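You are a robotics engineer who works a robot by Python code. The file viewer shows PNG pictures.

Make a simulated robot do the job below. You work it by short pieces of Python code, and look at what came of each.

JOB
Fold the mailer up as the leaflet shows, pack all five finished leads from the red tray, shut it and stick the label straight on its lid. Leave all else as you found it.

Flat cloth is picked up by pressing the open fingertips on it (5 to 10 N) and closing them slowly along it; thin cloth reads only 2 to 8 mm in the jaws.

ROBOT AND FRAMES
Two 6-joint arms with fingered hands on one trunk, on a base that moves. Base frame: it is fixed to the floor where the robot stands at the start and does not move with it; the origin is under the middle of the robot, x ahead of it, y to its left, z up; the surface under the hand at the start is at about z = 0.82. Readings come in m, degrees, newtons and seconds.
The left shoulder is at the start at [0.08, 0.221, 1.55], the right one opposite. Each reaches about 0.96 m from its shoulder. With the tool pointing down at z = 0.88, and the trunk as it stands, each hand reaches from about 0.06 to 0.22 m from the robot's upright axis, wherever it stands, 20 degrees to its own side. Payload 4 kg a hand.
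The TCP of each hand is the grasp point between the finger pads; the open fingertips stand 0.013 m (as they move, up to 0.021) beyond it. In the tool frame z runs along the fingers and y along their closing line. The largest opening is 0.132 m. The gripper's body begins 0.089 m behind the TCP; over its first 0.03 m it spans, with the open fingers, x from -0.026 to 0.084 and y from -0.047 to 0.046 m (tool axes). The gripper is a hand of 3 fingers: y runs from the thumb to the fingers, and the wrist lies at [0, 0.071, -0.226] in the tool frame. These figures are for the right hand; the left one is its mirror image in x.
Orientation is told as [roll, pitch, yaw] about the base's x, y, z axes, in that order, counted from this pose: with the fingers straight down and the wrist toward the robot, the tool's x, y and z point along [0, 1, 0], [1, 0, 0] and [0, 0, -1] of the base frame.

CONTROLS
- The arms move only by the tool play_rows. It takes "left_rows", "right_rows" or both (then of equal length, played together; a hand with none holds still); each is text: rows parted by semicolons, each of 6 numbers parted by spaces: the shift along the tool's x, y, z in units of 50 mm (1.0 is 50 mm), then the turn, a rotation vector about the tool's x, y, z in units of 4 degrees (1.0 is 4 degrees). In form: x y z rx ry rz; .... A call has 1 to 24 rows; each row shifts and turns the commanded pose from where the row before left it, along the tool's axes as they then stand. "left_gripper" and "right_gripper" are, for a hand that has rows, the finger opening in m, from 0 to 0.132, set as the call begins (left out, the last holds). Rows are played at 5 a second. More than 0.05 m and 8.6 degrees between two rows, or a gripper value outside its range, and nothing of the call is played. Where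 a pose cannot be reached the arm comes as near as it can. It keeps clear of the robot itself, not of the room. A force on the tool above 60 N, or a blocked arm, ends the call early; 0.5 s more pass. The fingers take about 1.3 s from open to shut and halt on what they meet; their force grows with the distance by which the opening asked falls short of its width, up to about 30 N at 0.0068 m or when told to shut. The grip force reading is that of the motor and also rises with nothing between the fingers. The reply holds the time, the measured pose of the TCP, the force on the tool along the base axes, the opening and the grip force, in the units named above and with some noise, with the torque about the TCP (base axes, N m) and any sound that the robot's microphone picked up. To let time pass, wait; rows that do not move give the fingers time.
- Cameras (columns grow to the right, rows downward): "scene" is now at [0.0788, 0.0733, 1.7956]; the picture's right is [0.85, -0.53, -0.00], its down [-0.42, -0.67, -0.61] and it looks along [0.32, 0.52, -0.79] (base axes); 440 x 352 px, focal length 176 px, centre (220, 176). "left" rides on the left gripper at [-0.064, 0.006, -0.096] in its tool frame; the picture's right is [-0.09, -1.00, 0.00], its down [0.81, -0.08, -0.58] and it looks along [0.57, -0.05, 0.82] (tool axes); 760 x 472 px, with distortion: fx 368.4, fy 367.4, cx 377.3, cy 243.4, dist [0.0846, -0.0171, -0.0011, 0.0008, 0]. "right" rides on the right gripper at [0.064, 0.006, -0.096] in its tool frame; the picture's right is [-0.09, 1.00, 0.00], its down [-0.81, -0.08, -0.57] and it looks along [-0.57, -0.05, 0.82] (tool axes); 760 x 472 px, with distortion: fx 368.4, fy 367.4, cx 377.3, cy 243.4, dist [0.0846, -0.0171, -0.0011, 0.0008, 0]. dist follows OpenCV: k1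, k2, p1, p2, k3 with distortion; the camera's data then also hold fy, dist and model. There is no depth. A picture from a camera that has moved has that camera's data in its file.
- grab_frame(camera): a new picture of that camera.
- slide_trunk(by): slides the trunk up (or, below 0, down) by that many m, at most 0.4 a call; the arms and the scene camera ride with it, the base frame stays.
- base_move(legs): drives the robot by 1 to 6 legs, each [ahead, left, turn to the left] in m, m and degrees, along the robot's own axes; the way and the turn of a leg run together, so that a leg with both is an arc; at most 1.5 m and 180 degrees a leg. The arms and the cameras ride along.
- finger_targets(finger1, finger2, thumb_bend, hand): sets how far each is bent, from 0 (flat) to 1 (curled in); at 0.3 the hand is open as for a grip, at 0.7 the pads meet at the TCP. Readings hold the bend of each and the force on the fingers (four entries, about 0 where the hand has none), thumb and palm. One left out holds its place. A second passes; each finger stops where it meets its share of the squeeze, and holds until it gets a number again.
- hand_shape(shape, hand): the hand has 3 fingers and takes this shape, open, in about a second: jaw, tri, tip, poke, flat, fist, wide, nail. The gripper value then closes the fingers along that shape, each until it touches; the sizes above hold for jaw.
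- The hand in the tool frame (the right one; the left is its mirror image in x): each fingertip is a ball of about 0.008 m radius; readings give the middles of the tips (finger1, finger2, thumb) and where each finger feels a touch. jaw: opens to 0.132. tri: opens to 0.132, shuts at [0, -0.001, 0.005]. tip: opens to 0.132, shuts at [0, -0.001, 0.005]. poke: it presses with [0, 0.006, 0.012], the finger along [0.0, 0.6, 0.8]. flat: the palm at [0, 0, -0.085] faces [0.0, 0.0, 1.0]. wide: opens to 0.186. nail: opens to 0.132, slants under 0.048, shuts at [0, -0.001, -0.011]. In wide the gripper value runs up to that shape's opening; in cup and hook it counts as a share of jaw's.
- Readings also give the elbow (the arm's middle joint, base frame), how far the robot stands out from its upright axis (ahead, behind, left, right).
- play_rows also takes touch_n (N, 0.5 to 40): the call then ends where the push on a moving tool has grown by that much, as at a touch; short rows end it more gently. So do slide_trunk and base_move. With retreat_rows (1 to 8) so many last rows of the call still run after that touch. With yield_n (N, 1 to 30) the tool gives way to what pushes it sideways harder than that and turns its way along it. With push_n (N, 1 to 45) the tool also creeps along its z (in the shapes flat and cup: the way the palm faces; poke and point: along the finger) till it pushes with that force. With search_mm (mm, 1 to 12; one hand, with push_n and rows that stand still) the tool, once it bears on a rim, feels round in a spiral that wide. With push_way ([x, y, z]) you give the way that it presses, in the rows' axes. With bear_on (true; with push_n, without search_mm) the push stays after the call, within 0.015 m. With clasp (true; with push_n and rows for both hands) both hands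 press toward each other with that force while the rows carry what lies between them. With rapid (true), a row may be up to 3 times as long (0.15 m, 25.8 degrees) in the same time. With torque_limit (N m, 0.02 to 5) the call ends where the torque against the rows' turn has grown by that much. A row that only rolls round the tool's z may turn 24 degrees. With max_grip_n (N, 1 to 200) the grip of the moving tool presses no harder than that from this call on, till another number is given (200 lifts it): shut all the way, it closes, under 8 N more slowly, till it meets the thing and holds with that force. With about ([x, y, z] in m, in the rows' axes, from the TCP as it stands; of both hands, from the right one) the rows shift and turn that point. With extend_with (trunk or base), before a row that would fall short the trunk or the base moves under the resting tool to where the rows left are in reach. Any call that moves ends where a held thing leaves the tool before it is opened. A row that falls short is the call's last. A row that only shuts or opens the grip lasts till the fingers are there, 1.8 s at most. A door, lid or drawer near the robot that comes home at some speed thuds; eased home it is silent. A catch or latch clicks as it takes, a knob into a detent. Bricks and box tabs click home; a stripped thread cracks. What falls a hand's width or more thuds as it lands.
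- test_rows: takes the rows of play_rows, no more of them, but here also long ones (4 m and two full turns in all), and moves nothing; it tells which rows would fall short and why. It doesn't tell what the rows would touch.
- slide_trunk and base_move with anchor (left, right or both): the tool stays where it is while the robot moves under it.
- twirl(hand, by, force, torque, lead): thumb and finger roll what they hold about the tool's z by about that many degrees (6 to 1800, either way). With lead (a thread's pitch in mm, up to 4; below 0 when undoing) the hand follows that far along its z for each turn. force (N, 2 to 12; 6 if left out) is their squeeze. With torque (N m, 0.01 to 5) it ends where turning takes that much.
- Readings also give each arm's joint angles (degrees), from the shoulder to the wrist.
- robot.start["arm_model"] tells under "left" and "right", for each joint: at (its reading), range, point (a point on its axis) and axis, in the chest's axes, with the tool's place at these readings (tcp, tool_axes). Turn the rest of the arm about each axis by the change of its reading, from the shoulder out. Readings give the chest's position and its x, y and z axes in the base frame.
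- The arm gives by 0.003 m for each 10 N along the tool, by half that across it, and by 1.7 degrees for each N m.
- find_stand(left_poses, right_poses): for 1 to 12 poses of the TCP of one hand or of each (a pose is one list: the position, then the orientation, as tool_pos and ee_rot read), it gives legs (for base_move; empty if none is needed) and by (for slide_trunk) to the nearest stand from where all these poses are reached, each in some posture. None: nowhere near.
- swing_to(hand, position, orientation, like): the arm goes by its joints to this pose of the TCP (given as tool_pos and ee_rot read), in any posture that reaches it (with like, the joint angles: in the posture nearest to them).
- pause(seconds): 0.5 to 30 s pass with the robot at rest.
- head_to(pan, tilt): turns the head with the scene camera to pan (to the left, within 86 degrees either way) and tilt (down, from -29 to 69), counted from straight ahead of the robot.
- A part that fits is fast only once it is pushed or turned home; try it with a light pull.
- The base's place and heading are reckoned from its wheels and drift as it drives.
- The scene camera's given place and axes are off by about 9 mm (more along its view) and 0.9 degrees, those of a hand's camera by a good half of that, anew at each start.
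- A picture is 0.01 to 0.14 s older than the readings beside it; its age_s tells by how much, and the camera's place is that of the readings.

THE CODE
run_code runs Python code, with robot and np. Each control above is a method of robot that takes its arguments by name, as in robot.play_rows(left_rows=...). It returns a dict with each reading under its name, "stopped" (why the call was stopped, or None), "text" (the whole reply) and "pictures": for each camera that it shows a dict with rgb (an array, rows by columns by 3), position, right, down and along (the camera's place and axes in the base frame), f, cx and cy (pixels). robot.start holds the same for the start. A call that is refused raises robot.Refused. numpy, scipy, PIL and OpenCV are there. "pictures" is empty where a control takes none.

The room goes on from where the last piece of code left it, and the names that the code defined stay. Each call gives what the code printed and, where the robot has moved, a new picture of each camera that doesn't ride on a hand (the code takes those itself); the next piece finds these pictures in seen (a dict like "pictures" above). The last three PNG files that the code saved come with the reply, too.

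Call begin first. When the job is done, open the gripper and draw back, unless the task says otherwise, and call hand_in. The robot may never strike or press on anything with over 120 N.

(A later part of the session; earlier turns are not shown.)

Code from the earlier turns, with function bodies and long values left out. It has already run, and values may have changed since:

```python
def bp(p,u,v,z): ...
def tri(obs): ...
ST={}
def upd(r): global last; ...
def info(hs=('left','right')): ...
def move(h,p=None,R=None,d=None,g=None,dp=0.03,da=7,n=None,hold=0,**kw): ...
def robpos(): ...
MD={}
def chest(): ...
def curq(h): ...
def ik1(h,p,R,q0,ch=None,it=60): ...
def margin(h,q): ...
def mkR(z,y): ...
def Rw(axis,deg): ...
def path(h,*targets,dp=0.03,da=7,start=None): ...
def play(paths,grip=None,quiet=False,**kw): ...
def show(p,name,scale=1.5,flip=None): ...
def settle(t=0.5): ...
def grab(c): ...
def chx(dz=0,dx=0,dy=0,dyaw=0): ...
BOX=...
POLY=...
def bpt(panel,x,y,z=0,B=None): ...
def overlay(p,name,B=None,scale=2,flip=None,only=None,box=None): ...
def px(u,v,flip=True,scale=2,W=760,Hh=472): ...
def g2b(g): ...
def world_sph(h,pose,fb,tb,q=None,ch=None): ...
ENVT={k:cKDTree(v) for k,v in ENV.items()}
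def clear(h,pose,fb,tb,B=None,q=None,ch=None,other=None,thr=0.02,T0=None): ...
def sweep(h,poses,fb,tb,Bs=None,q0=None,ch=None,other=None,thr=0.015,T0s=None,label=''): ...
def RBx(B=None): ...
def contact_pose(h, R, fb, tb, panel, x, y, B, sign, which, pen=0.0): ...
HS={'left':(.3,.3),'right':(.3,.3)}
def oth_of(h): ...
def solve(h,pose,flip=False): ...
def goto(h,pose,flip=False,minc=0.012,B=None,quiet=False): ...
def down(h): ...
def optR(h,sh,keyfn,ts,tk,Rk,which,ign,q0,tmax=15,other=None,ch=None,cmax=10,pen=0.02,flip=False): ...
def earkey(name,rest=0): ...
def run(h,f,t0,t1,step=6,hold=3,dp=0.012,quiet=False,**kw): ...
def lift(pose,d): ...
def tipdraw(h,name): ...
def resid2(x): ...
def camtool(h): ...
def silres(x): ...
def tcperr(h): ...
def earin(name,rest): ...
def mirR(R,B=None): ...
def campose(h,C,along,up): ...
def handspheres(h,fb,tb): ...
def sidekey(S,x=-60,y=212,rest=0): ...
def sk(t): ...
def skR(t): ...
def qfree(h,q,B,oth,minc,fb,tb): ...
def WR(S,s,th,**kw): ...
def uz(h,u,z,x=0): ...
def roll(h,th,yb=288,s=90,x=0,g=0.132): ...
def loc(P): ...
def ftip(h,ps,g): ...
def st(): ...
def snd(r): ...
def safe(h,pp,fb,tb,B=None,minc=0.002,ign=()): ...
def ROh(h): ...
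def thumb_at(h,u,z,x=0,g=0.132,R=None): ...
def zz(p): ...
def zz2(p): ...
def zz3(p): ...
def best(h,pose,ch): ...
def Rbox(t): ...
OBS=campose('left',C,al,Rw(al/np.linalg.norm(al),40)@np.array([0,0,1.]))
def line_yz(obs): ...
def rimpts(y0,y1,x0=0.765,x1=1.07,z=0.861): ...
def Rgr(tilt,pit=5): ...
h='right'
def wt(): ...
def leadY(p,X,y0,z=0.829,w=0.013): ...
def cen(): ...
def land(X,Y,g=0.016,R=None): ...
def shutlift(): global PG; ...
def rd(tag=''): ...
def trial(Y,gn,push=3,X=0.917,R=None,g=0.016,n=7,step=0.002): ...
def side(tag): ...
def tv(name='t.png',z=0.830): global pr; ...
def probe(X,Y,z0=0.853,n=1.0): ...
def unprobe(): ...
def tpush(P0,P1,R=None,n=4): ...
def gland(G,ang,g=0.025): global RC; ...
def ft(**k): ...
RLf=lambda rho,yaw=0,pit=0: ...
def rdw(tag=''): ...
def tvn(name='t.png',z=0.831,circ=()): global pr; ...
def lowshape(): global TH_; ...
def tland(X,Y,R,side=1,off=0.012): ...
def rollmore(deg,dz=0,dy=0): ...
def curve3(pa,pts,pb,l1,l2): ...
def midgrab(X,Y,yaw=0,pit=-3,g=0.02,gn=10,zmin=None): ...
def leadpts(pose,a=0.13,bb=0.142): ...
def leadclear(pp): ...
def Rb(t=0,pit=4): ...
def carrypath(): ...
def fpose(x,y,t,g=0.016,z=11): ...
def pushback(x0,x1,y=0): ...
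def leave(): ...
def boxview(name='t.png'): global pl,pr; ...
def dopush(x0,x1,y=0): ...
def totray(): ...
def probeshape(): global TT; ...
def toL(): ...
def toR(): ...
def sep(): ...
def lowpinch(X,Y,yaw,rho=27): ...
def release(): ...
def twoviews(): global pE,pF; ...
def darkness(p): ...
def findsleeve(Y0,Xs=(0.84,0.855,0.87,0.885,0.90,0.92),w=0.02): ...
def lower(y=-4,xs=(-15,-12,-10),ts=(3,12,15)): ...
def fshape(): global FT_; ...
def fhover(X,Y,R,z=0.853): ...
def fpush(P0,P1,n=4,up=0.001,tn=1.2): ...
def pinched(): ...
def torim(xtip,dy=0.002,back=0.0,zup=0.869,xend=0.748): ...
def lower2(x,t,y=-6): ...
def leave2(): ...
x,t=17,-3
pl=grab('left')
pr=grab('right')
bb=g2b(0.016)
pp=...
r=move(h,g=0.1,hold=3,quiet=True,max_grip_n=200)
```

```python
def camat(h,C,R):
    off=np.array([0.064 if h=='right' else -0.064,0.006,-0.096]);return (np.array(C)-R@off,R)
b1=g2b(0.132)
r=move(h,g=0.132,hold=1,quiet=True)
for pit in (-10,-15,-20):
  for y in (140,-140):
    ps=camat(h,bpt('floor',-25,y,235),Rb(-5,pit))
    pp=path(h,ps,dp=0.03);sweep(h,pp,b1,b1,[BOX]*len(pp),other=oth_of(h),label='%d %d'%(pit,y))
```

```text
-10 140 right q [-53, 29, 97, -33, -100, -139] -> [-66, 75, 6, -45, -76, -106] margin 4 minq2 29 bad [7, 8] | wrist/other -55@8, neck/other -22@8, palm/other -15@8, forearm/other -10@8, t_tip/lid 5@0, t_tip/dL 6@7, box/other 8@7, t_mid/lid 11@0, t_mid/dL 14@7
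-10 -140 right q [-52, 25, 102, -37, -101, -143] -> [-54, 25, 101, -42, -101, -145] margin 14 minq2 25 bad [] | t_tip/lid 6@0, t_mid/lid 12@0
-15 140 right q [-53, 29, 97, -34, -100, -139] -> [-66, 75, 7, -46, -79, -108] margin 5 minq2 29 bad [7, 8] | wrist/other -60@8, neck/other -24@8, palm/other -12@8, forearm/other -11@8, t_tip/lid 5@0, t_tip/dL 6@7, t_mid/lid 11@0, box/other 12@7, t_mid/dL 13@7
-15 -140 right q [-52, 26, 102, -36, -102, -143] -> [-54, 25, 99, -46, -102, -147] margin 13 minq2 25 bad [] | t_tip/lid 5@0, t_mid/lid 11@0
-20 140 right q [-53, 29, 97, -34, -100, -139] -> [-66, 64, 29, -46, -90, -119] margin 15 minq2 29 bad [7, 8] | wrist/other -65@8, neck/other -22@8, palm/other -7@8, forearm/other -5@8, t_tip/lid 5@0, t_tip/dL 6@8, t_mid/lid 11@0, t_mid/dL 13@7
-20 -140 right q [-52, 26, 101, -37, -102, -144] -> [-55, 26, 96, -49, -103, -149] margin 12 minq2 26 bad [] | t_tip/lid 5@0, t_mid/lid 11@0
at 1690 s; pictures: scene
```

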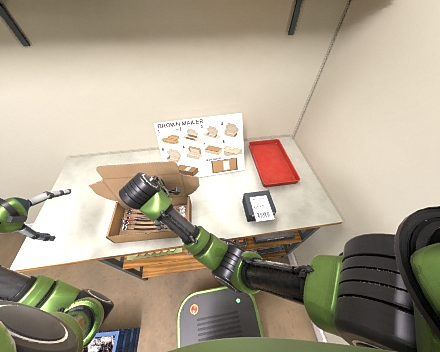

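```python
ps=camat(h,bpt('floor',-32,-143,235),Rb(-5,-15))
r=play({h:safe(h,path(h,ps,dp=0.03)+[ps]*2,b1,b1,minc=0.004)},quiet=True);pG=grab('right');show(pG,'r.png',2)
ps=camat(h,bpt('floor',-32,20,215),Rb(-5,0))
pp=path(h,ps,dp=0.03)+[ps]*2;sweep(h,pp,b1,b1,[BOX]*len(pp),other=oth_of(h))
r=play({h:safe(h,pp,b1,b1,minc=0.004)},quiet=True);pH=grab('right');show(pH,'r2.png',2)
print(loc(pG['position']),loc(pH['position']))
```

```text
right q [-56, 26, 97, -45, -101, -143] -> [-61, 41, 71, -40, -89, -123] margin 14 minq2 26 bad [] | t_tip/lid 14@0
[ -35.3 -136.1  231.6] [-33.1  32.7 210.5]
at 1694 s; pictures: scene, r.png, r2.png
```

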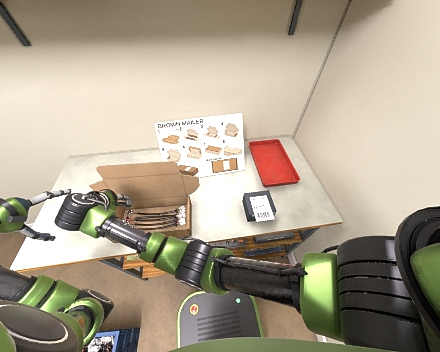

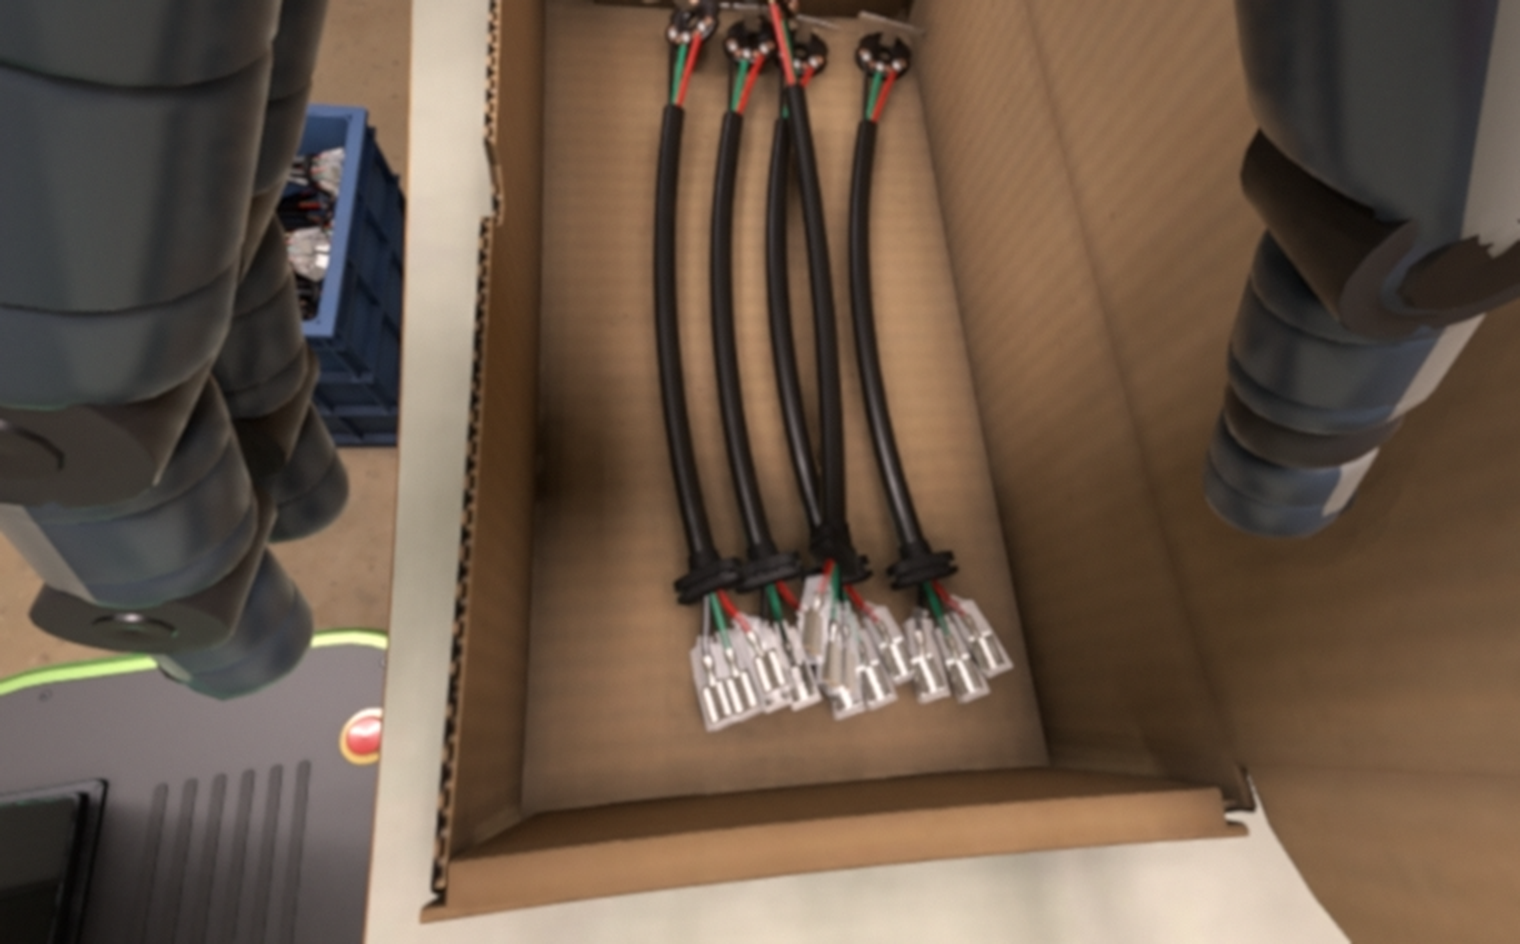

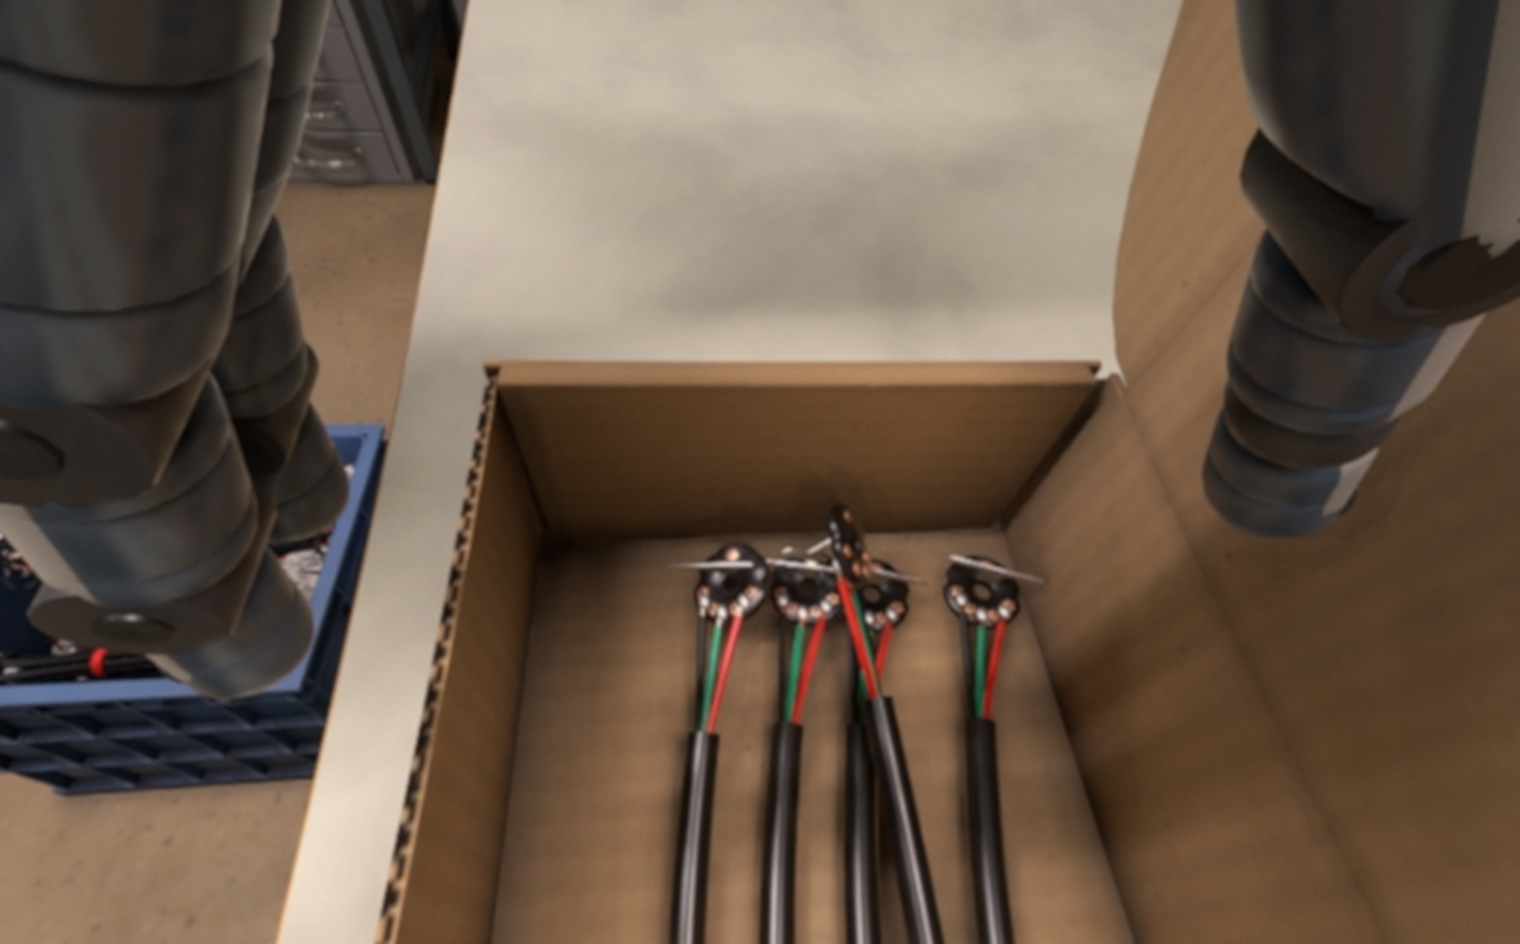

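```python
fG=show(pG,'x.png',0.2);fH=show(pH,'x.png',0.2);os.remove('x.png') if 'os' in globals() else None
import os
for nm,a,b in (('l5 sleeve',(793,87),(880,700)),('l1 sleeve',(868,122),(981,720)),('l4 sleeve',(674,107),(703,733)),('l1 hole',(884,50),(984,593)),('l4 hole',(693,18),(733,580))):
    P,e=tri([(pG,*px(*a,flip=fG)),(pH,*px(*b,flip=fH))]);print(nm,loc(P),e)
for nm,b,z in (('wall bottom',(800,535),1),('wall top in',(800,386),75),('wall top out',(800,362),75),('l5 socket',(838,505),42),('l5 socket',(838,505),35),('l1 socket',(984,556),5),('l4 socket',(735,543),15)):
    print(nm,loc(bp(pH,*px(*b,flip=fH),bpt('floor',0,0,z)[2])))
for nm,b,z in (('wall bottom',(800,785),1),('wall top in',(800,820),75),('wall top out',(800,872),75),('term',(712,730),12),('term',(845,718),5)):
    print(nm,loc(bp(pG,*px(*b,flip=fG),bpt('floor',0,0,z)[2])))
```

```text
l5 sleeve [17.9 87.7 21.7] [0.0001, 0.0001]
l1 sleeve [49.1 85.1  8.3] [0.0005, 0.0005]
l4 sleeve [-26.7  84.4  14. ] [0.0004, 0.0004]
l1 hole [ 60.2 122.    8.4] [0.0007, 0.0007]
l4 hole [-17.2 125.   16.7] [0.0001, 0.0001]
wall bottom [  6.8 147.6   1. ]
wall top in [ -2.7 148.3  75. ]
wall top out [ -1.8 156.1  75. ]
l5 socket [ 10.4 134.   42. ]
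l5 socket [ 12.2 138.2  35. ]
l1 socket [ 64.5 135.9   5. ]
l4 socket [-15.9 137.9  15. ]
wall bottom [   0.2 -151.6    1. ]
wall top in [ -11.8 -152.5   75. ]
wall top out [ -12.6 -160.9   75. ]
term [ -24.6 -135.2   12. ]
term [  14.6 -135.     5. ]
at 1694 s; pictures: x.png
```

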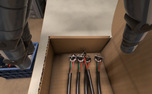

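```python
print(BOX);print({k:np.array(v).round(4).tolist() for k,v in POLY.items() if k in('lid','dL','tuck','front')});print(HS,list(ENVT))
```

```text
{'x': 0.6495, 'y': 0.3865, 'a': -2.6, 'front': 89.9176, 'back': 88.8384, 'lid': -1.2384, 'tuck': 0, 'eFL': 90, 'eFR': 90, 'eBL': 90, 'eBR': 90, 'sL': 90, 'sR': 90, 'pL': 90, 'pR': 90, 'iL': 90, 'iR': 90, 'dL': -0.9183, 'dR': 0}
{'front': [[[-76.5, -154.0], [-148.5, -154.0], [-148.5, -10.0], [-141.0, -7.0], [-138.5, 0.0], [-141.0, 7.0], [-148.5, 10.0], [-148.5, 154.0], [-76.5, 154.0]]], 'lid': [[[149.5, -147.0], [298.5, -147.0], [298.5, 147.0], [149.5, 147.0]]], 'tuck': [[[298.5, -141.5], [345.0, -141.5], [359.0, -136.0], [365.0, -122.0], [365.0, 122.0], [359.0, 136.0], [345.0, 141.5], [298.5, 141.5]]], 'dL': [[[152, 147], [156, 163], [170, 180], [195, 199], [216, 210], [269, 210], [292, 147]]]}
{'left': (0.3, 0.3), 'right': (0.6128571428571429, 0.6128571428571429)} ['leaflet', 'disp', 'tray']
at 1694 s; pictures: none, as the robot has not moved
```

```python
print(chest(),robpos(),curq('left'),curq('right'))
```

```text
(array([0.1818, 0.1623, 1.3213]), array([[ 0.9999, -0.0093,  0.0018],
       [ 0.0093,  0.9999,  0.0023],
       [-0.0019, -0.0023,  1.    ]])) (array([0.1771, 0.1608]), 0.7999999999999989) [  57.1   16.4  124.7   72.8 -104.   141.4] [ -61.8   41.3   71.   -40.   -89.3 -123.1]
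at 1694 s; pictures: none, as the robot has not moved
```

```python
def Bw(**k): 
    B=dict(BOX);B.update(k);return B
def holddiag(hh,B=None,y0=0):
    B=B or BOX
    R=RBx(B)@Rw([0,0,1],49)@Rgr(0,0)
    if hh=='left': R=mirR(R,B)
    W=np.array([[0,0.074,0.005],[0,-0.075,0.004]])@R.T
    return bpt('floor',4,y0,9.5,B)-W.mean(0),R
def Rflap(hh,psi,pit,up,B=None):
    B=B or BOX;p,t=np.radians([psi,pit])
    R=RBx(B)@mkR([-np.cos(p)*np.cos(t),np.sin(p)*np.cos(t),-np.sin(t)],[0,0,up])
    return R if hh=='right' else mirR(R,B)
def flappose(hh,phi,up,pit=25,r=47,ht=58,lid=None,pen=0):
    S='R' if hh=='right' else 'L';s=-1 if hh=='right' else 1
    B=Bw(**{'d'+S:phi});
    if lid is not None: B['lid']=lid
    R=Rflap(hh,np.interp(phi,[0,130],[72,105]),pit,up)
    return contact_pose(hh,R,0.7,0.7,'d'+S,149.5+ht,s*(147+r),B,-1,['f_tip','t_tip'],pen)
def widepose(pit=25,fback=True,y=115,z=38):
    t=np.radians(pit);R=RBx(BOX)@mkR([0,-np.cos(t),-np.sin(t)],[1 if fback else -1,0,0]);return bpt('floor',0,y,z),R
def Rtk(beta,yaw=0): return RBx(BOX)@Rw([0,1,0],-beta)@Rw([0,0,1],yaw)@mkR([0,0,-1],[1,0,0])
def tuckpose(lid,tk,beta,r=45,y=0):
    R=Rtk(beta);return bpt('tuck',298.5+r,y,0,Bw(lid=lid,tuck=tk))-R@np.array([0,0,0.004]),R
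PO={'Rhold':('right',[holddiag('right')]),'Lhold':('left',[holddiag('left')])}
for up in (1,-1):
    for hh in ('left','right'): PO['%sflap%d'%(hh[0],up)]=(hh,[flappose(hh,a,up) for a in (-15,60,125)])
PO['wideB']=('left',[widepose(25,True)]);PO['wideF']=('left',[widepose(25,False)])
PO['tk0']=('right',[tuckpose(0,0,25)]);PO['tk1']=('right',[tuckpose(0,115,85)]);PO['tk2']=('right',[tuckpose(85,0,70)]);PO['tk3']=('right',[tuckpose(70,105,45,r=0)])
import time;t0=time.time()
for dx,dy,dz in ((0,0,0),(-0.09,0.2,0.17),(-0.09,0.2,0.05),(-0.05,0.2,0.1),(-0.09,0.1,0.1)):
    ch=chx(dz,dx,dy);out=[]
    for k,(hh,ps) in PO.items():
        m=[best(hh,p,ch) for p in ps];out.append('%s %s'%(k,'x' if any(x is None for x in m) else '%.0f'%min(x[1] for x in m)))
    print((dx,dy,dz),', '.join(out),round(time.time()-t0))
```

```text
(0, 0, 0) Rhold 12, Lhold 28, lflap1 x, rflap1 2, lflap-1 x, rflap-1 14, wideB x, wideF 5, tk0 x, tk1 19, tk2 10, tk3 x 6
(-0.09, 0.2, 0.17) Rhold 42, Lhold 46, lflap1 x, rflap1 x, lflap-1 x, rflap-1 x, wideB x, wideF 31, tk0 x, tk1 51, tk2 42, tk3 15 11
(-0.09, 0.2, 0.05) Rhold 25, Lhold 29, lflap1 x, rflap1 5, lflap-1 x, rflap-1 x, wideB x, wideF 3, tk0 x, tk1 34, tk2 24, tk3 x 16
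(-0.05, 0.2, 0.1) Rhold 28, Lhold 33, lflap1 9, rflap1 9, lflap-1 x, rflap-1 x, wideB x, wideF 11, tk0 x, tk1 37, tk2 29, tk3 3 21
(-0.09, 0.1, 0.1) Rhold 33, Lhold 40, lflap1 x, rflap1 16, lflap-1 x, rflap-1 x, wideB x, wideF 19, tk0 x, tk1 38, tk2 29, tk3 6 26
at 1694 s; pictures: none, as the robot has not moved
```

```python
print(MD['right']['rng'].tolist(),MD['left']['rng'].tolist())
def fb_(x): return 'x' if x is None else '%s/%.0f'%(x[0].round(0).astype(int).tolist(),x[1])
for dx,dy,dz in ((-0.07,0.2,0.17),(-0.02,0.2,0.17)):
    ch=chx(dz,dx,dy);print(dx,dy,dz)
    for hh in ('right','left'):
      for up in (1,-1):
        for pit in (25,45):
            print(hh,up,pit,[fb_(best(hh,flappose(hh,a,up,pit),ch)) for a in (-15,60,125)])
    for b in (25,35,45,60): print('tk',b,fb_(best('right',tuckpose(b-25,0,b),ch)),fb_(best('left',tuckpose(b-25,0,b),ch)))
    for pit in (15,25,35): print('wide',pit,fb_(best('left',widepose(pit,False),ch)),fb_(best('left',widepose(pit,True),ch)))
```

```text
[[-107.0, 107.0], [-66.0, 124.0], [2.0, 147.0], [-164.0, 164.0], [-115.0, 115.0], [-172.0, 172.0]] [[-107.0, 107.0], [-66.0, 124.0], [2.0, 147.0], [-164.0, 164.0], [-115.0, 115.0], [-172.0, 172.0]]
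-0.07 0.2 0.17
right 1 25 ['x', '[13, 23, 65, 24, -93, -103]/22', '[7, 8, 86, 25, -90, -80]/25']
right 1 45 ['[6, 37, 49, 5, -89, -111]/26', '[6, 20, 77, 5, -98, -95]/17', '[-1, 10, 92, 5, -100, -72]/15']
right -1 25 ['x', 'x', '[15, 11, 62, 105, -92, 73]/23']
right -1 45 ['x', '[17, 25, 54, 82, -105, 77]/10', '[12, 10, 75, 85, -85, 86]/30']
left 1 25 ['x', '[16, 33, 49, 23, -92, -113]/23', '[12, 14, 78, 25, -93, -91]/22']
left 1 45 ['[8, 49, 28, 4, -79, -120]/26', '[10, 27, 68, 5, -96, -105]/19', '[5, 15, 86, 5, -100, -83]/15']
left -1 25 ['x', 'x', '[19, 22, 47, 101, -103, 71]/12']
left -1 45 ['x', '[20, 40, 28, 75, -111, 64]/4', '[17, 18, 64, 84, -95, 82]/20']
tk 25 x x
tk 35 x x
tk 45 x x
tk 60 [-43, 1, 115, -15, -102, 42]/13 [-35, -5, 121, -11, -99, 29]/16
wide 15 [19, 25, 25, 93, -68, 132]/23 x
wide 25 [17, 15, 49, 81, -62, 143]/29 x
wide 35 [14, 11, 62, 70, -57, 151]/21 x
-0.02 0.2 0.17
right 1 25 ['[12, 34, 46, 22, -92, -119]/23', '[14, 14, 78, 24, -98, -102]/17', '[8, 0, 95, 25, -91, -80]/24']
right 1 45 ['[7, 27, 67, 5, -96, -111]/19', '[7, 12, 89, 5, -102, -95]/13', '[-1, 3, 101, 5, -102, -71]/13']
right -1 25 ['x', '[21, 24, 42, 97, -114, 71]/1', '[16, 3, 72, 105, -93, 76]/22']
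right -1 45 ['x', '[19, 15, 68, 83, -108, 81]/7', '[14, 2, 85, 85, -87, 87]/28']
left 1 25 ['x', '[17, 23, 65, 23, -98, -112]/17', '[14, 6, 88, 25, -95, -91]/20']
left 1 45 ['[9, 34, 55, 4, -92, -120]/23', '[11, 18, 80, 5, -100, -106]/15', '[5, 7, 96, 5, -102, -84]/13']
left -1 25 ['x', 'x', '[21, 12, 61, 102, -104, 76]/11']
left -1 45 ['x', 'x', '[18, 10, 76, 84, -97, 85]/18']
tk 25 x x
tk 35 x x
tk 45 x x
tk 60 [-49, -4, 120, -16, -103, 47]/12 [-41, -11, 127, -12, -100, 34]/15
wide 15 [21, 12, 46, 89, -70, 140]/32 x
wide 25 [19, 6, 61, 79, -64, 147]/25 x
wide 35 [16, 2, 72, 68, -60, 152]/20 x
at 1694 s; pictures: none, as the robot has not moved
```

```python
def Rtk(beta,yaw=180): return RBx(BOX)@Rw([0,1,0],-beta)@Rw([0,0,1],yaw)@mkR([0,0,-1],[1,0,0])
for dx,dy,dz in ((-0.04,0.2,0.17),(-0.04,0.2,0.12),(-0.08,0.2,0.17)):
    ch=chx(dz,dx,dy);print(dx,dy,dz)
    for hh in ('right','left'):
        print(hh,[fb_(best(hh,flappose(hh,a,1,34),ch)) for a in (-15,60,125)],fb_(best(hh,holddiag(hh),ch)))
    for l,t,b in ((0,0,0),(0,0,20),(0,60,60),(0,115,85),(45,0,40),(85,0,60),(70,105,45),(30,105,30)): print('tk',l,t,b,fb_(best('right',tuckpose(l,t,b),ch)))
    for pit in (25,): print('wide',pit,fb_(best('left',widepose(pit,False),ch)))
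```

```text
-0.04 0.2 0.17
right ['[10, 35, 50, 15, -91, -115]/24', '[11, 16, 79, 16, -98, -99]/17', '[4, 4, 95, 16, -95, -75]/20'] [-37, 18, 65, -40, -79, -92]/36
left ['[12, 49, 23, 14, -81, -126]/21', '[14, 24, 68, 15, -97, -109]/18', '[10, 9, 89, 16, -97, -87]/18'] [-33, 12, 73, -39, -73, -102]/42
tk 0 0 0 [-29, 25, 97, -20, -87, -153]/19
tk 0 0 20 [-34, 15, 106, -33, -70, -147]/25
tk 0 60 60 [-47, -5, 103, -97, -49, -91]/44
tk 0 115 85 [-47, -1, 73, -138, -71, -51]/26
tk 45 0 40 [-56, -10, 115, -71, -64, -112]/32
tk 85 0 60 [-72, -11, 83, -104, -80, -69]/35
tk 70 105 45 [-59, -10, 90, -90, -62, -81]/48
tk 30 105 30 [-48, -6, 109, -57, -60, -120]/38
wide 25 [18, 10, 57, 80, -63, 146]/26
-0.04 0.2 0.12
right ['[10, 33, 60, 15, -100, -113]/15', '[11, 17, 87, 16, -106, -96]/9', '[4, 5, 103, 16, -103, -73]/12'] [-37, 16, 75, -40, -86, -98]/29
left ['[12, 43, 43, 13, -95, -123]/20', '[14, 24, 76, 16, -105, -107]/10', '[10, 10, 96, 17, -105, -85]/10'] [-33, 11, 83, -38, -80, -107]/35
tk 0 0 0 [-29, 29, 100, -20, -94, -156]/16
tk 0 0 20 [-34, 18, 111, -32, -77, -151]/21
tk 0 60 60 [-47, -4, 110, -89, -49, -102]/37
tk 0 115 85 [-47, -4, 85, -136, -64, -57]/28
tk 45 0 40 [-56, -9, 122, -67, -67, -121]/25
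tk 85 0 60 [-72, -14, 94, -103, -78, -77]/35
tk 70 105 45 [-59, -12, 100, -85, -62, -91]/47
tk 30 105 30 [-48, -4, 116, -53, -65, -128]/31
wide 25 [18, 6, 71, 75, -66, 157]/15
-0.08 0.2 0.17
right ['[9, 49, 24, 15, -80, -118]/22', '[10, 23, 69, 16, -95, -99]/20', '[4, 10, 88, 16, -94, -76]/21'] [-35, 24, 55, -41, -74, -92]/41
left ['x', '[13, 32, 56, 15, -92, -109]/23', '[9, 16, 80, 16, -95, -87]/20'] [-30, 18, 64, -39, -70, -102]/45
tk 0 0 0 [-27, 30, 88, -19, -83, -154]/18
tk 0 0 20 [-31, 19, 100, -32, -67, -148]/24
tk 0 60 60 [-42, -1, 98, -97, -45, -90]/49
tk 0 115 85 [-42, 4, 68, -141, -69, -47]/23
tk 45 0 40 [-50, -7, 112, -68, -58, -115]/35
tk 85 0 60 [-65, -9, 81, -107, -73, -67]/42
tk 70 105 45 [-53, -7, 87, -91, -56, -81]/54
tk 30 105 30 [-43, -1, 105, -54, -57, -123]/42
wide 25 [16, 17, 46, 82, -61, 142]/30
at 1694 s; pictures: none, as the robot has not moved
```

```python
HS['right']=(0.3,0.3)
pp=path(h,(bpt('floor',-60,-90,150),Rb(-5,0)),(bpt('floor',-70,-230,150),Rw([0,0,1],-20)@Rb(-5,0)),dp=0.035)
r=play({h:safe(h,pp,0.3,0.3,minc=0.006)},quiet=True)
r=upd(robot.slide_trunk(by=1.49-chest()[0][2]));print(r['stopped'],chest()[0])
p,hd=robpos();d=np.array([0.137,0.357])-p;c,s=np.cos(np.radians(hd)),np.sin(np.radians(hd))
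r=upd(robot.base_move(legs=[[float(c*d[0]+s*d[1]),float(-s*d[0]+c*d[1]),float(-hd)]]));print(r['stopped'],robpos())
r=upd(robot.head_to(pan=8,tilt=60))
for hh in ('left','right'): settle(hh)
info(['left','right'])
```

```text
None [0.1821 0.1603 1.4925]
None (array([0.1384, 0.3553]), -0.5999999999999996)
Traceback (most recent call last):
  File "code275", line 8, in <module>
    for hh in ('left','right'): settle(hh)
                                ~~~~~~^^^^
  File "code18", line 8, in settle
    def settle(t=0.5): return upd(robot.pause(seconds=t))
                                  ~~~~~~~~~~~^^^^^^^^^^^
Refused: "left" is not a number from 0.5 to 30
at 1703 s; pictures: scene
```

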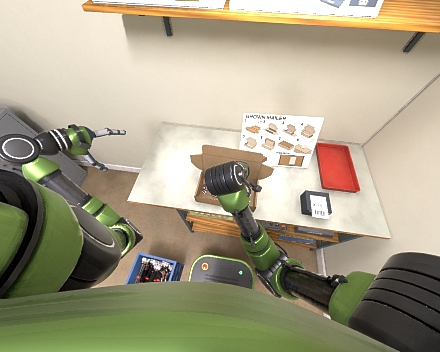

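```python
settle(); info(['left','right']); print(OBS)
pr=grab('right');fr=overlay(pr,'r.png',only=['floor','front','back','lid','pL','pR','dL','dR','tuck'])
```

```text
left p [0.5865 0.8146 1.2177] rpy [  1.9  28.4 152.3] F [-0.3  0.6  0.4] gap 0.1316 gf 0.0 ff [0.1, 0.1, 0.0, 0.0, 0.0, 0.1] q [57.2, 16.5, 0.0, 124.4, 72.9, -104.0, 141.3]
right p [0.5268 0.3461 1.1412] rpy [  0.2   4.8 156. ] F [ 0.  -0.6 -0.3] gap 0.1319 gf 0.1 ff [0.0, 0.0, 0.0, 0.0, 0.0, 0.0] q [-48.5, 7.4, 0.0, 132.4, -47.0, -113.4, -138.1]
(array([0.6149, 0.6278, 1.0502]), array([[-0.459 , -0.7871,  0.412 ],
       [-0.888 ,  0.3926, -0.2393],
       [ 0.0266, -0.4757, -0.8792]]))
at 1704 s; pictures: scene, r.png
```

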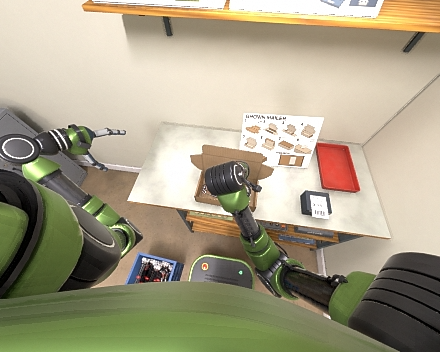

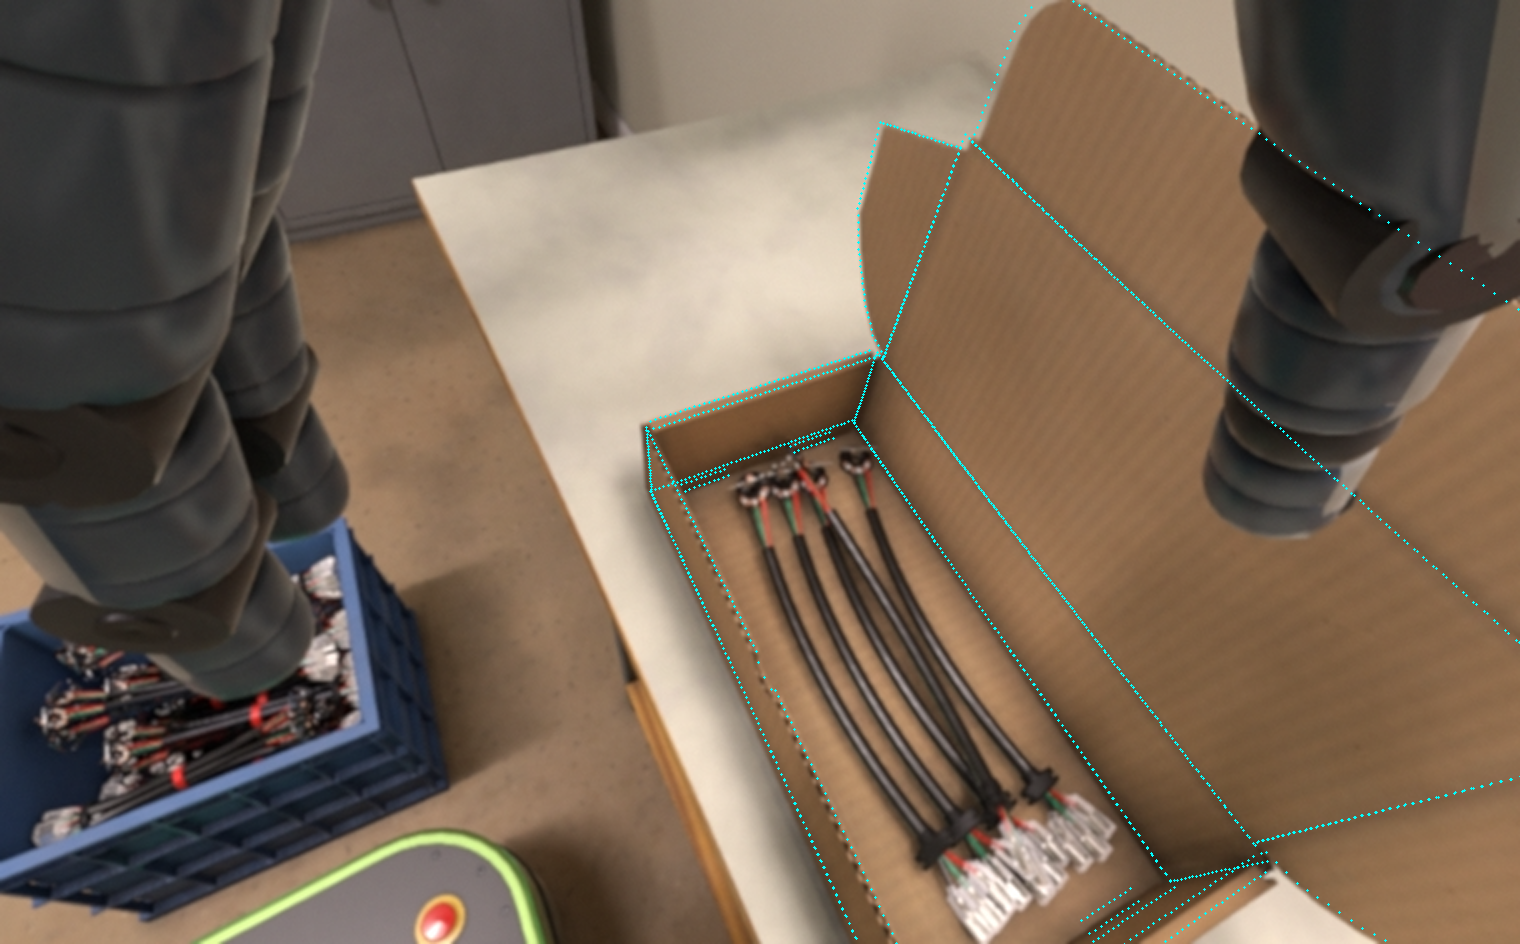

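```python
HS['left']=(0.3,0.3)
R=mirR(ST['right'][1]);ps=(bpt('floor',-90,260,250),R)
print(fb_(best('left',ps,None)))
goto('left',ps,quiet=True);settle()
pl=grab('left');fl=overlay(pl,'l.png',only=['floor','front','back','lid','pL','pR','dL','dR','tuck'])
```

```text
x
Traceback (most recent call last):
  File "code277", line 4, in <module>
    goto('left',ps,quiet=True);settle()
    ~~~~^^^^^^^^^^^^^^^^^^^^^^
  File "code66", line 48, in goto
    pose=mk(h,*pose);q1=solve(h,pose,flip);W=plan(h,q1,B,minc)
                        ~~~~~^^^^^^^^^^^^^
  File "code66", line 45, in solve
    assert s,'no IK'
           ^
AssertionError: no IK
at 1704 s; pictures: none, as the robot has not moved
```

```python
def findview(hh,cams,look,ups=None,b=(0.3,0.3),minc=0.015):
    out=[]
    for C in cams:
        a=np.array(look)-C;a/=np.linalg.norm(a)
        e1=np.cross(a,[0,0,1]);e1/=np.linalg.norm(e1);e2=np.cross(e1,a)
        for ang in (ups if ups is not None else range(0,360,30)):
            up=np.cos(np.radians(ang))*e2+np.sin(np.radians(ang))*e1
            ps=campose(hh,C,a,up)
            q,e=ik1(hh,*ps,curq(hh))
            if e>1e-3 or q[4]>-10: continue
            if clear(hh,ps,*b,BOX,q,None,oth_of(hh),minc): continue
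            out.append((margin(hh,q),ang,loc(C).round(0).tolist(),ps,q))
    out.sort(key=lambda x:-x[0]);return out
o=findview('left',[bpt('floor',x,y,z) for x,y,z in ((-100,330,300),(-180,300,280),(-50,380,280))],bpt('floor',30,40,90))
for x in o[:12]: print(round(x[0]),x[1],x[2],x[4].round(0))
```

```text
33 60 [-50.0, 380.0, 280.0] [ 44.  -7. 107.  88. -82. 101.]
31 30 [-50.0, 380.0, 280.0] [ 37.  -5. 116.  61. -74. 139.]
31 90 [-180.0, 300.0, 280.0] [ 51. -33. 116. 104. -82.  60.]
25 90 [-100.0, 330.0, 300.0] [ 46. -16. 110. 100. -90.  70.]
24 60 [-100.0, 330.0, 300.0] [ 39. -21. 123.  80. -67. 103.]
18 60 [-180.0, 300.0, 280.0] [ 39. -38. 129.  88. -51.  92.]
16 30 [-100.0, 330.0, 300.0] [ 30. -17. 131.  46. -62. 149.]
14 90 [-50.0, 380.0, 280.0] [  47.   -1.   91.  104. -101.   71.]
10 30 [-180.0, 300.0, 280.0] [ 27. -34. 137.  39. -43. 158.]
7 120 [-180.0, 300.0, 280.0] [  54.  -23.  103.  107. -108.   37.]
2 120 [-100.0, 330.0, 300.0] [  47.   -7.   95.  105. -113.   46.]
at 1704 s; pictures: none, as the robot has not moved
```

```python
OBSL=o[4][3]
goto('left',OBSL,quiet=True);settle()
pl=grab('left');fl=overlay(pl,'l.png',only=['floor','front','back','lid','pL','pR','dL','dR','tuck']);print(fl,fr)
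```

```text
left n 8 min [0.6    0.6345 1.0571] max [0.6242 0.7915 1.1976]
True True
at 1707 s; pictures: scene, l.png
```

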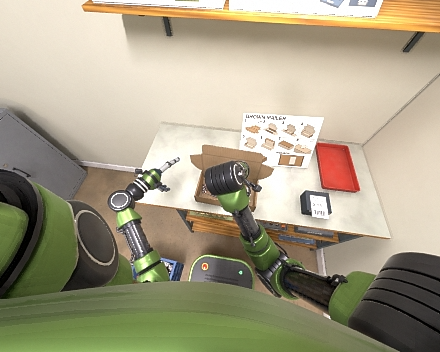

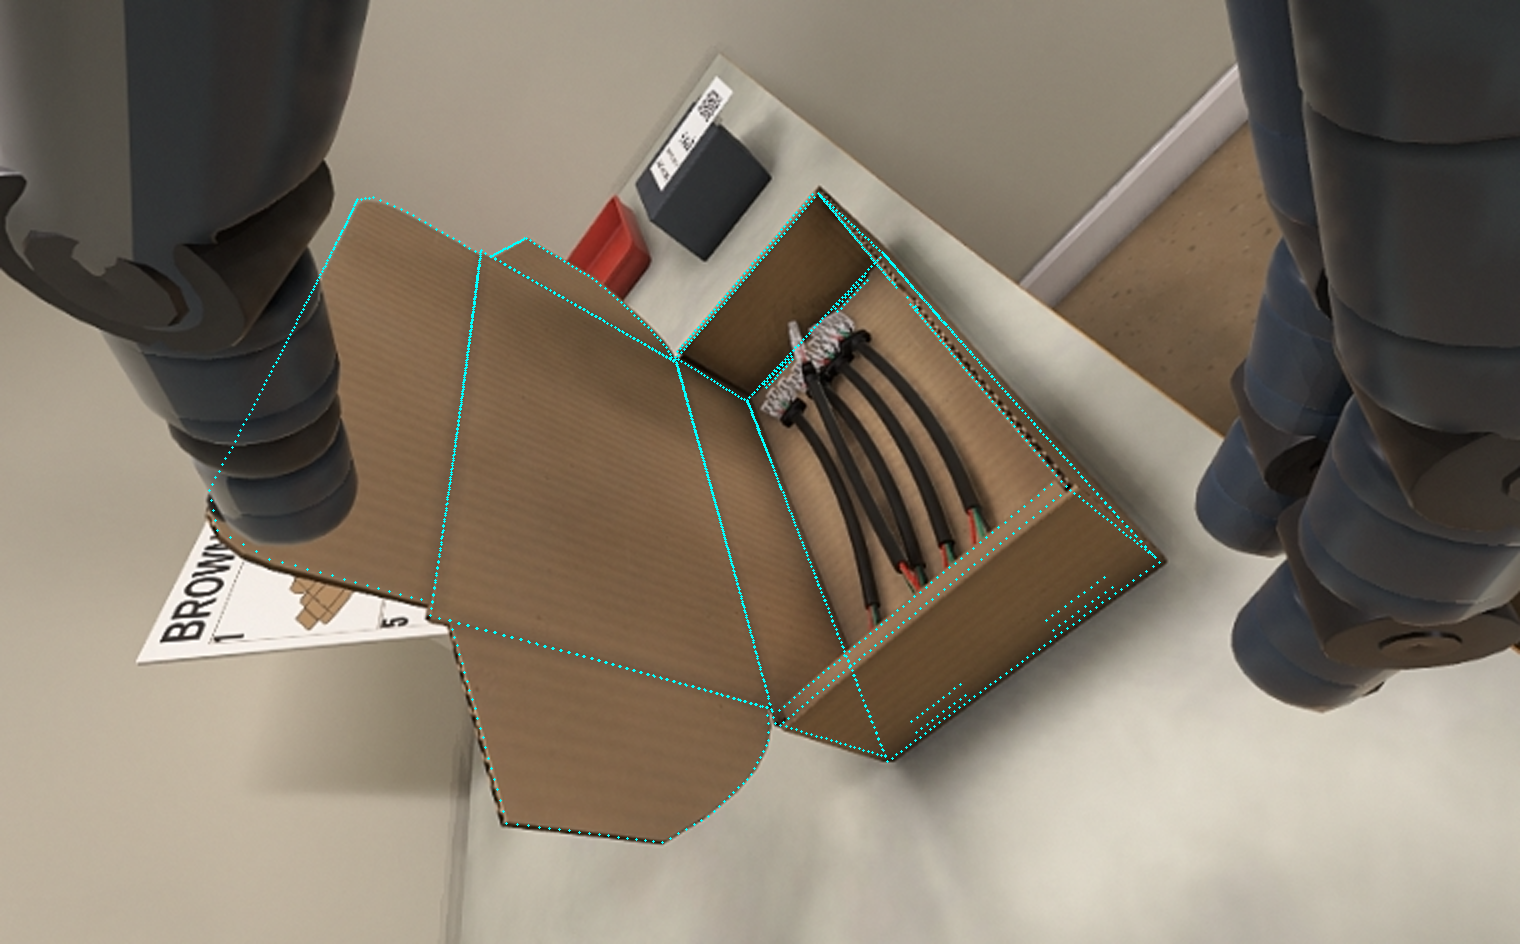

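```python
BOX.update(x=0.6487,y=0.3852,dL=0)
def Rflap(hh,psi,pit,roll,B=None):
    B=B or BOX;p,t=np.radians([psi,pit]);z=np.array([-np.cos(p)*np.cos(t),np.sin(p)*np.cos(t),-np.sin(t)])
    R=RBx(B)@Rw(z,roll)@mkR(z,[0,0,1])
    return R if hh=='right' else mirR(R,B)
def flappose(hh,phi,r=45,ht=52,lid=None,pen=0,B0=None):
    S='R' if hh=='right' else 'L';s=-1 if hh=='right' else 1
    B=dict(B0 or BOX);B['d'+S]=phi
    if lid is not None: B['lid']=lid
    R=Rflap(hh,np.interp(phi,[0,130],[72,112]),np.interp(phi,[0,60],[34,22]),np.interp(phi,[0,90],[ROLL,0]))
    return contact_pose(hh,R,0.7,0.7,'d'+S,149.5+ht,s*(147+r),B,-1,['f_tip','t_tip'],pen)
ROLL=18
print(loc(bpt('floor',0,0,0)+flappose('right',0)[1][:,1]).round(0)/1000)
hold=holddiag('right');qh=solve('right',hold);othR=world_sph('right',hold,0.3,0.3,qh)
sweep('right',[hold],0.3,0.3,BOX,q0=qh)
for ROLL in (18,):
  q=best('left',flappose('left',30),None)[0]
  for a in (-20,0,30,60,90,110,130):
    q=sweep('left',[flappose('left',a)],0.7,0.7,Bw(dL=max(a,0)),q0=q,other=othR,thr=0.02,label=str(a))
print([loc(hold[0]+hold[1]@np.array(t)) for t in ([.012,.074,.005],[-.012,.074,.005],[0,-.075,.004])])
```

```text
[0.13  0.601 0.788]
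 right q [-39, 19, 63, -40, -79, -91] -> [-39, 19, 63, -40, -79, -91] margin 36 minq2 19 bad [] | f_tip/floor 0@0, t_tip/floor 2@0, f_tip/table 2@0, t_tip/table 3@0, f_mid/front 3@0, f_tip/front 4@0, t_tip/back 8@0, f_prox/front 10@0, t_mid/back 12@0
-20 left q [12, 57, 6, 8, -82, -113] -> [12, 57, 6, 8, -82, -113] margin 4 minq2 57 bad [0] | f_tip/dL 15@0, f_mid/dL 18@0
0 left q [13, 56, 8, 8, -83, -113] -> [13, 56, 8, 8, -83, -113] margin 6 minq2 56 bad [0] | f_tip/dL 0@0, f_mid/dL 3@0, t_tip/dL 11@0, f_prox/dL 11@0
30 left q [-19, 124, 2, 164, -115, -172] -> [-19, 124, 2, 164, -115, -172] margin 0 minq2 124 bad [0] | f_tip/dL 0@0, f_mid/dL 2@0, t_tip/dL 13@0, f_prox/dL 16@0
60 left q [-22, 124, 2, 164, -115, -172] -> [-22, 124, 2, 164, -115, -172] margin 0 minq2 124 bad [0] | f_tip/dL 0@0, f_mid/dL 3@0, t_tip/dL 12@0
90 left q [-26, 124, 2, 164, -115, -172] -> [-26, 124, 2, 164, -115, -172] margin 0 minq2 124 bad [0] | f_tip/dL 0@0, f_mid/dL 3@0, t_tip/dL 8@0, f_tip/lid 16@0, f_mid/lid 18@0
110 left q [-28, 124, 2, 164, -115, -172] -> [-28, 124, 2, 164, -115, -172] margin 0 minq2 124 bad [0] | f_tip/dL 0@0, f_mid/dL 3@0, t_tip/dL 8@0
130 left q [-28, 124, 2, 164, -115, -172] -> [-28, 124, 2, 164, -115, -172] margin 0 minq2 124 bad [0] | f_tip/dL 0@0, f_mid/dL 3@0, t_tip/dL 10@0
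[array([-60.1,  39.8,   9. ]), array([-44.4,  57.9,   9. ]), array([ 60.2, -48.9,  10. ])]
at 1707 s; pictures: none, as the robot has not moved
```

```python
def flappose(hh,phi,r=45,ht=52,lid=None,pen=0,B0=None):
    S='R' if hh=='right' else 'L';s=-1 if hh=='right' else 1
    B=dict(B0 or BOX);B['d'+S]=phi
    if lid is not None: B['lid']=lid
    R=Rflap(hh,np.interp(phi,[0,130],[86,115]),np.interp(phi,[0,75],[38,22]),np.interp(phi,[0,90],[14,0]))
    return contact_pose(hh,R,0.7,0.7,'d'+S,149.5+ht,s*(147+r),B,-1,['f_tip','t_tip'],pen)
for hh,oo in (('left','right'),('right','left')):
  hold=holddiag(oo);qh=best(oo,hold,None)[0];oth=world_sph(oo,hold,0.3,0.3,qh)
  q=best(hh,flappose(hh,60),None)[0]
  for a in (-22,0,30,60,90,110,130):
    q1=sweep(hh,[flappose(hh,a)],0.7,0.7,Bw(**{'d'+hh[0].upper():max(a,0)}),q0=q,other=oth,thr=0.02,label=str(a))
```

```text
-22 left q [13, 39, 42, 9, -94, -100] -> [13, 39, 42, 9, -94, -100] margin 21 minq2 39 bad [] | f_tip/dL 16@0, f_mid/dL 18@0
0 left q [15, 35, 49, 9, -97, -101] -> [15, 35, 49, 9, -97, -101] margin 18 minq2 35 bad [] | f_tip/dL 0@0, f_mid/dL 2@0, f_prox/dL 4@0, t_tip/dL 10@0, t_mid/dL 19@0
30 left q [18, 28, 59, 16, -98, -100] -> [18, 28, 59, 16, -98, -100] margin 17 minq2 28 bad [] | f_tip/dL 0@0, f_mid/dL 0@0, f_prox/dL 10@0, t_tip/dL 13@0
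60 left q [20, 20, 68, 24, -97, -99] -> [20, 20, 68, 24, -97, -99] margin 18 minq2 20 bad [] | f_tip/dL 0@0, f_mid/dL 1@0, t_tip/dL 13@0, f_prox/dL 18@0
90 left q [20, 13, 77, 28, -93, -95] -> [20, 13, 77, 28, -93, -95] margin 22 minq2 13 bad [] | f_tip/dL 0@0, f_mid/dL 3@0, t_tip/dL 9@0, f_tip/lid 18@0
110 left q [18, 9, 81, 28, -91, -89] -> [18, 9, 81, 28, -91, -89] margin 24 minq2 9 bad [] | f_tip/dL 0@0, f_mid/dL 3@0, t_tip/dL 7@0, f_tip/lid 14@0, f_mid/lid 15@0
130 left q [16, 3, 89, 28, -89, -82] -> [16, 3, 89, 28, -89, -82] margin 26 minq2 3 bad [] | f_tip/dL 0@0, f_mid/dL 3@0, t_tip/dL 10@0, t_prox/sL 20@0, t_prox/pL 20@0
-22 right q [7, 31, 56, 11, -98, -89] -> [7, 31, 56, 11, -98, -89] margin 17 minq2 31 bad [] | f_tip/dR 16@0, f_mid/dR 18@0
0 right q [8, 28, 62, 11, -101, -90] -> [8, 28, 62, 11, -101, -90] margin 14 minq2 28 bad [] | f_tip/dR 0@0, f_mid/dR 2@0, f_prox/dR 4@0, t_tip/dR 10@0, t_mid/dR 19@0
30 right q [11, 20, 71, 18, -99, -89] -> [11, 20, 71, 18, -99, -89] margin 16 minq2 20 bad [] | f_tip/dR 0@0, f_mid/dR 0@0, f_prox/dR 10@0, t_tip/dR 13@0
60 right q [13, 12, 79, 25, -95, -87] -> [13, 12, 79, 25, -95, -87] margin 20 minq2 12 bad [] | f_tip/dR 0@0, f_mid/dR 1@0, t_tip/dR 13@0, f_prox/dR 18@0
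90 right q [11, 6, 86, 28, -88, -83] -> [11, 6, 86, 28, -88, -83] margin 27 minq2 6 bad [] | f_tip/dR 0@0, f_mid/dR 3@0, t_tip/dR 10@0, f_tip/lid 18@0
110 right q [9, 3, 89, 27, -86, -77] -> [9, 3, 89, 27, -86, -77] margin 29 minq2 3 bad [] | f_tip/dR 0@0, f_mid/dR 3@0, t_tip/dR 6@0, f_tip/lid 14@0, f_mid/lid 15@0
130 right q [5, -2, 95, 26, -82, -69] -> [5, -2, 95, 26, -82, -69] margin 33 minq2 -2 bad [] | f_tip/dR 0@0, f_mid/dR 4@0, t_tip/dR 10@0, t_prox/sR 20@0, t_prox/pR 20@0
at 1707 s; pictures: none, as the robot has not moved
```

```python
h='right'
P,R=holddiag('right');P=P+RBx(BOX)@[0.001,0,0]
pp=path(h,(P+[-0.04,0,0.16],R),(P+[-0.005,0,0.09],R),(P+[0,0,0.025],R),dp=0.025)
sweep(h,pp,0.3,0.3,BOX,other=oth_of(h))
r=play({h:safe(h,pp,0.3,0.3,minc=0.001)+[pp[-1]]*2},quiet=True);st()
pr=grab('right');overlay(pr,'r.png',only=['floor','front','back','lid','dL']);pl=grab('left');show(pl,'l.png',2)
```

```text
right q [-47, 8, 127, -46, -112, -133] -> [-39, 18, 69, -40, -82, -94] margin 3 minq2 8 bad [] | f_mid/front 4@12, f_tip/front 5@12, t_tip/back 7@13, t_mid/back 11@13, t_tip/lid 12@11, t_mid/lid 13@12
tcp [ 5.6  2.1 38. ] f [-58.5  40.9  32.2] [-43.   60.4  33.7] t [ 63.1 -46.5  33.8] F [ 0.  -0.6 -0.6] ff [0.0, 0.1, 0.1, 0.1, 0.0, 0.1] gap 0.1319 M [-0.01, -0.03, 0.0] []
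at 1711 s; pictures: scene, r.png, l.png
```

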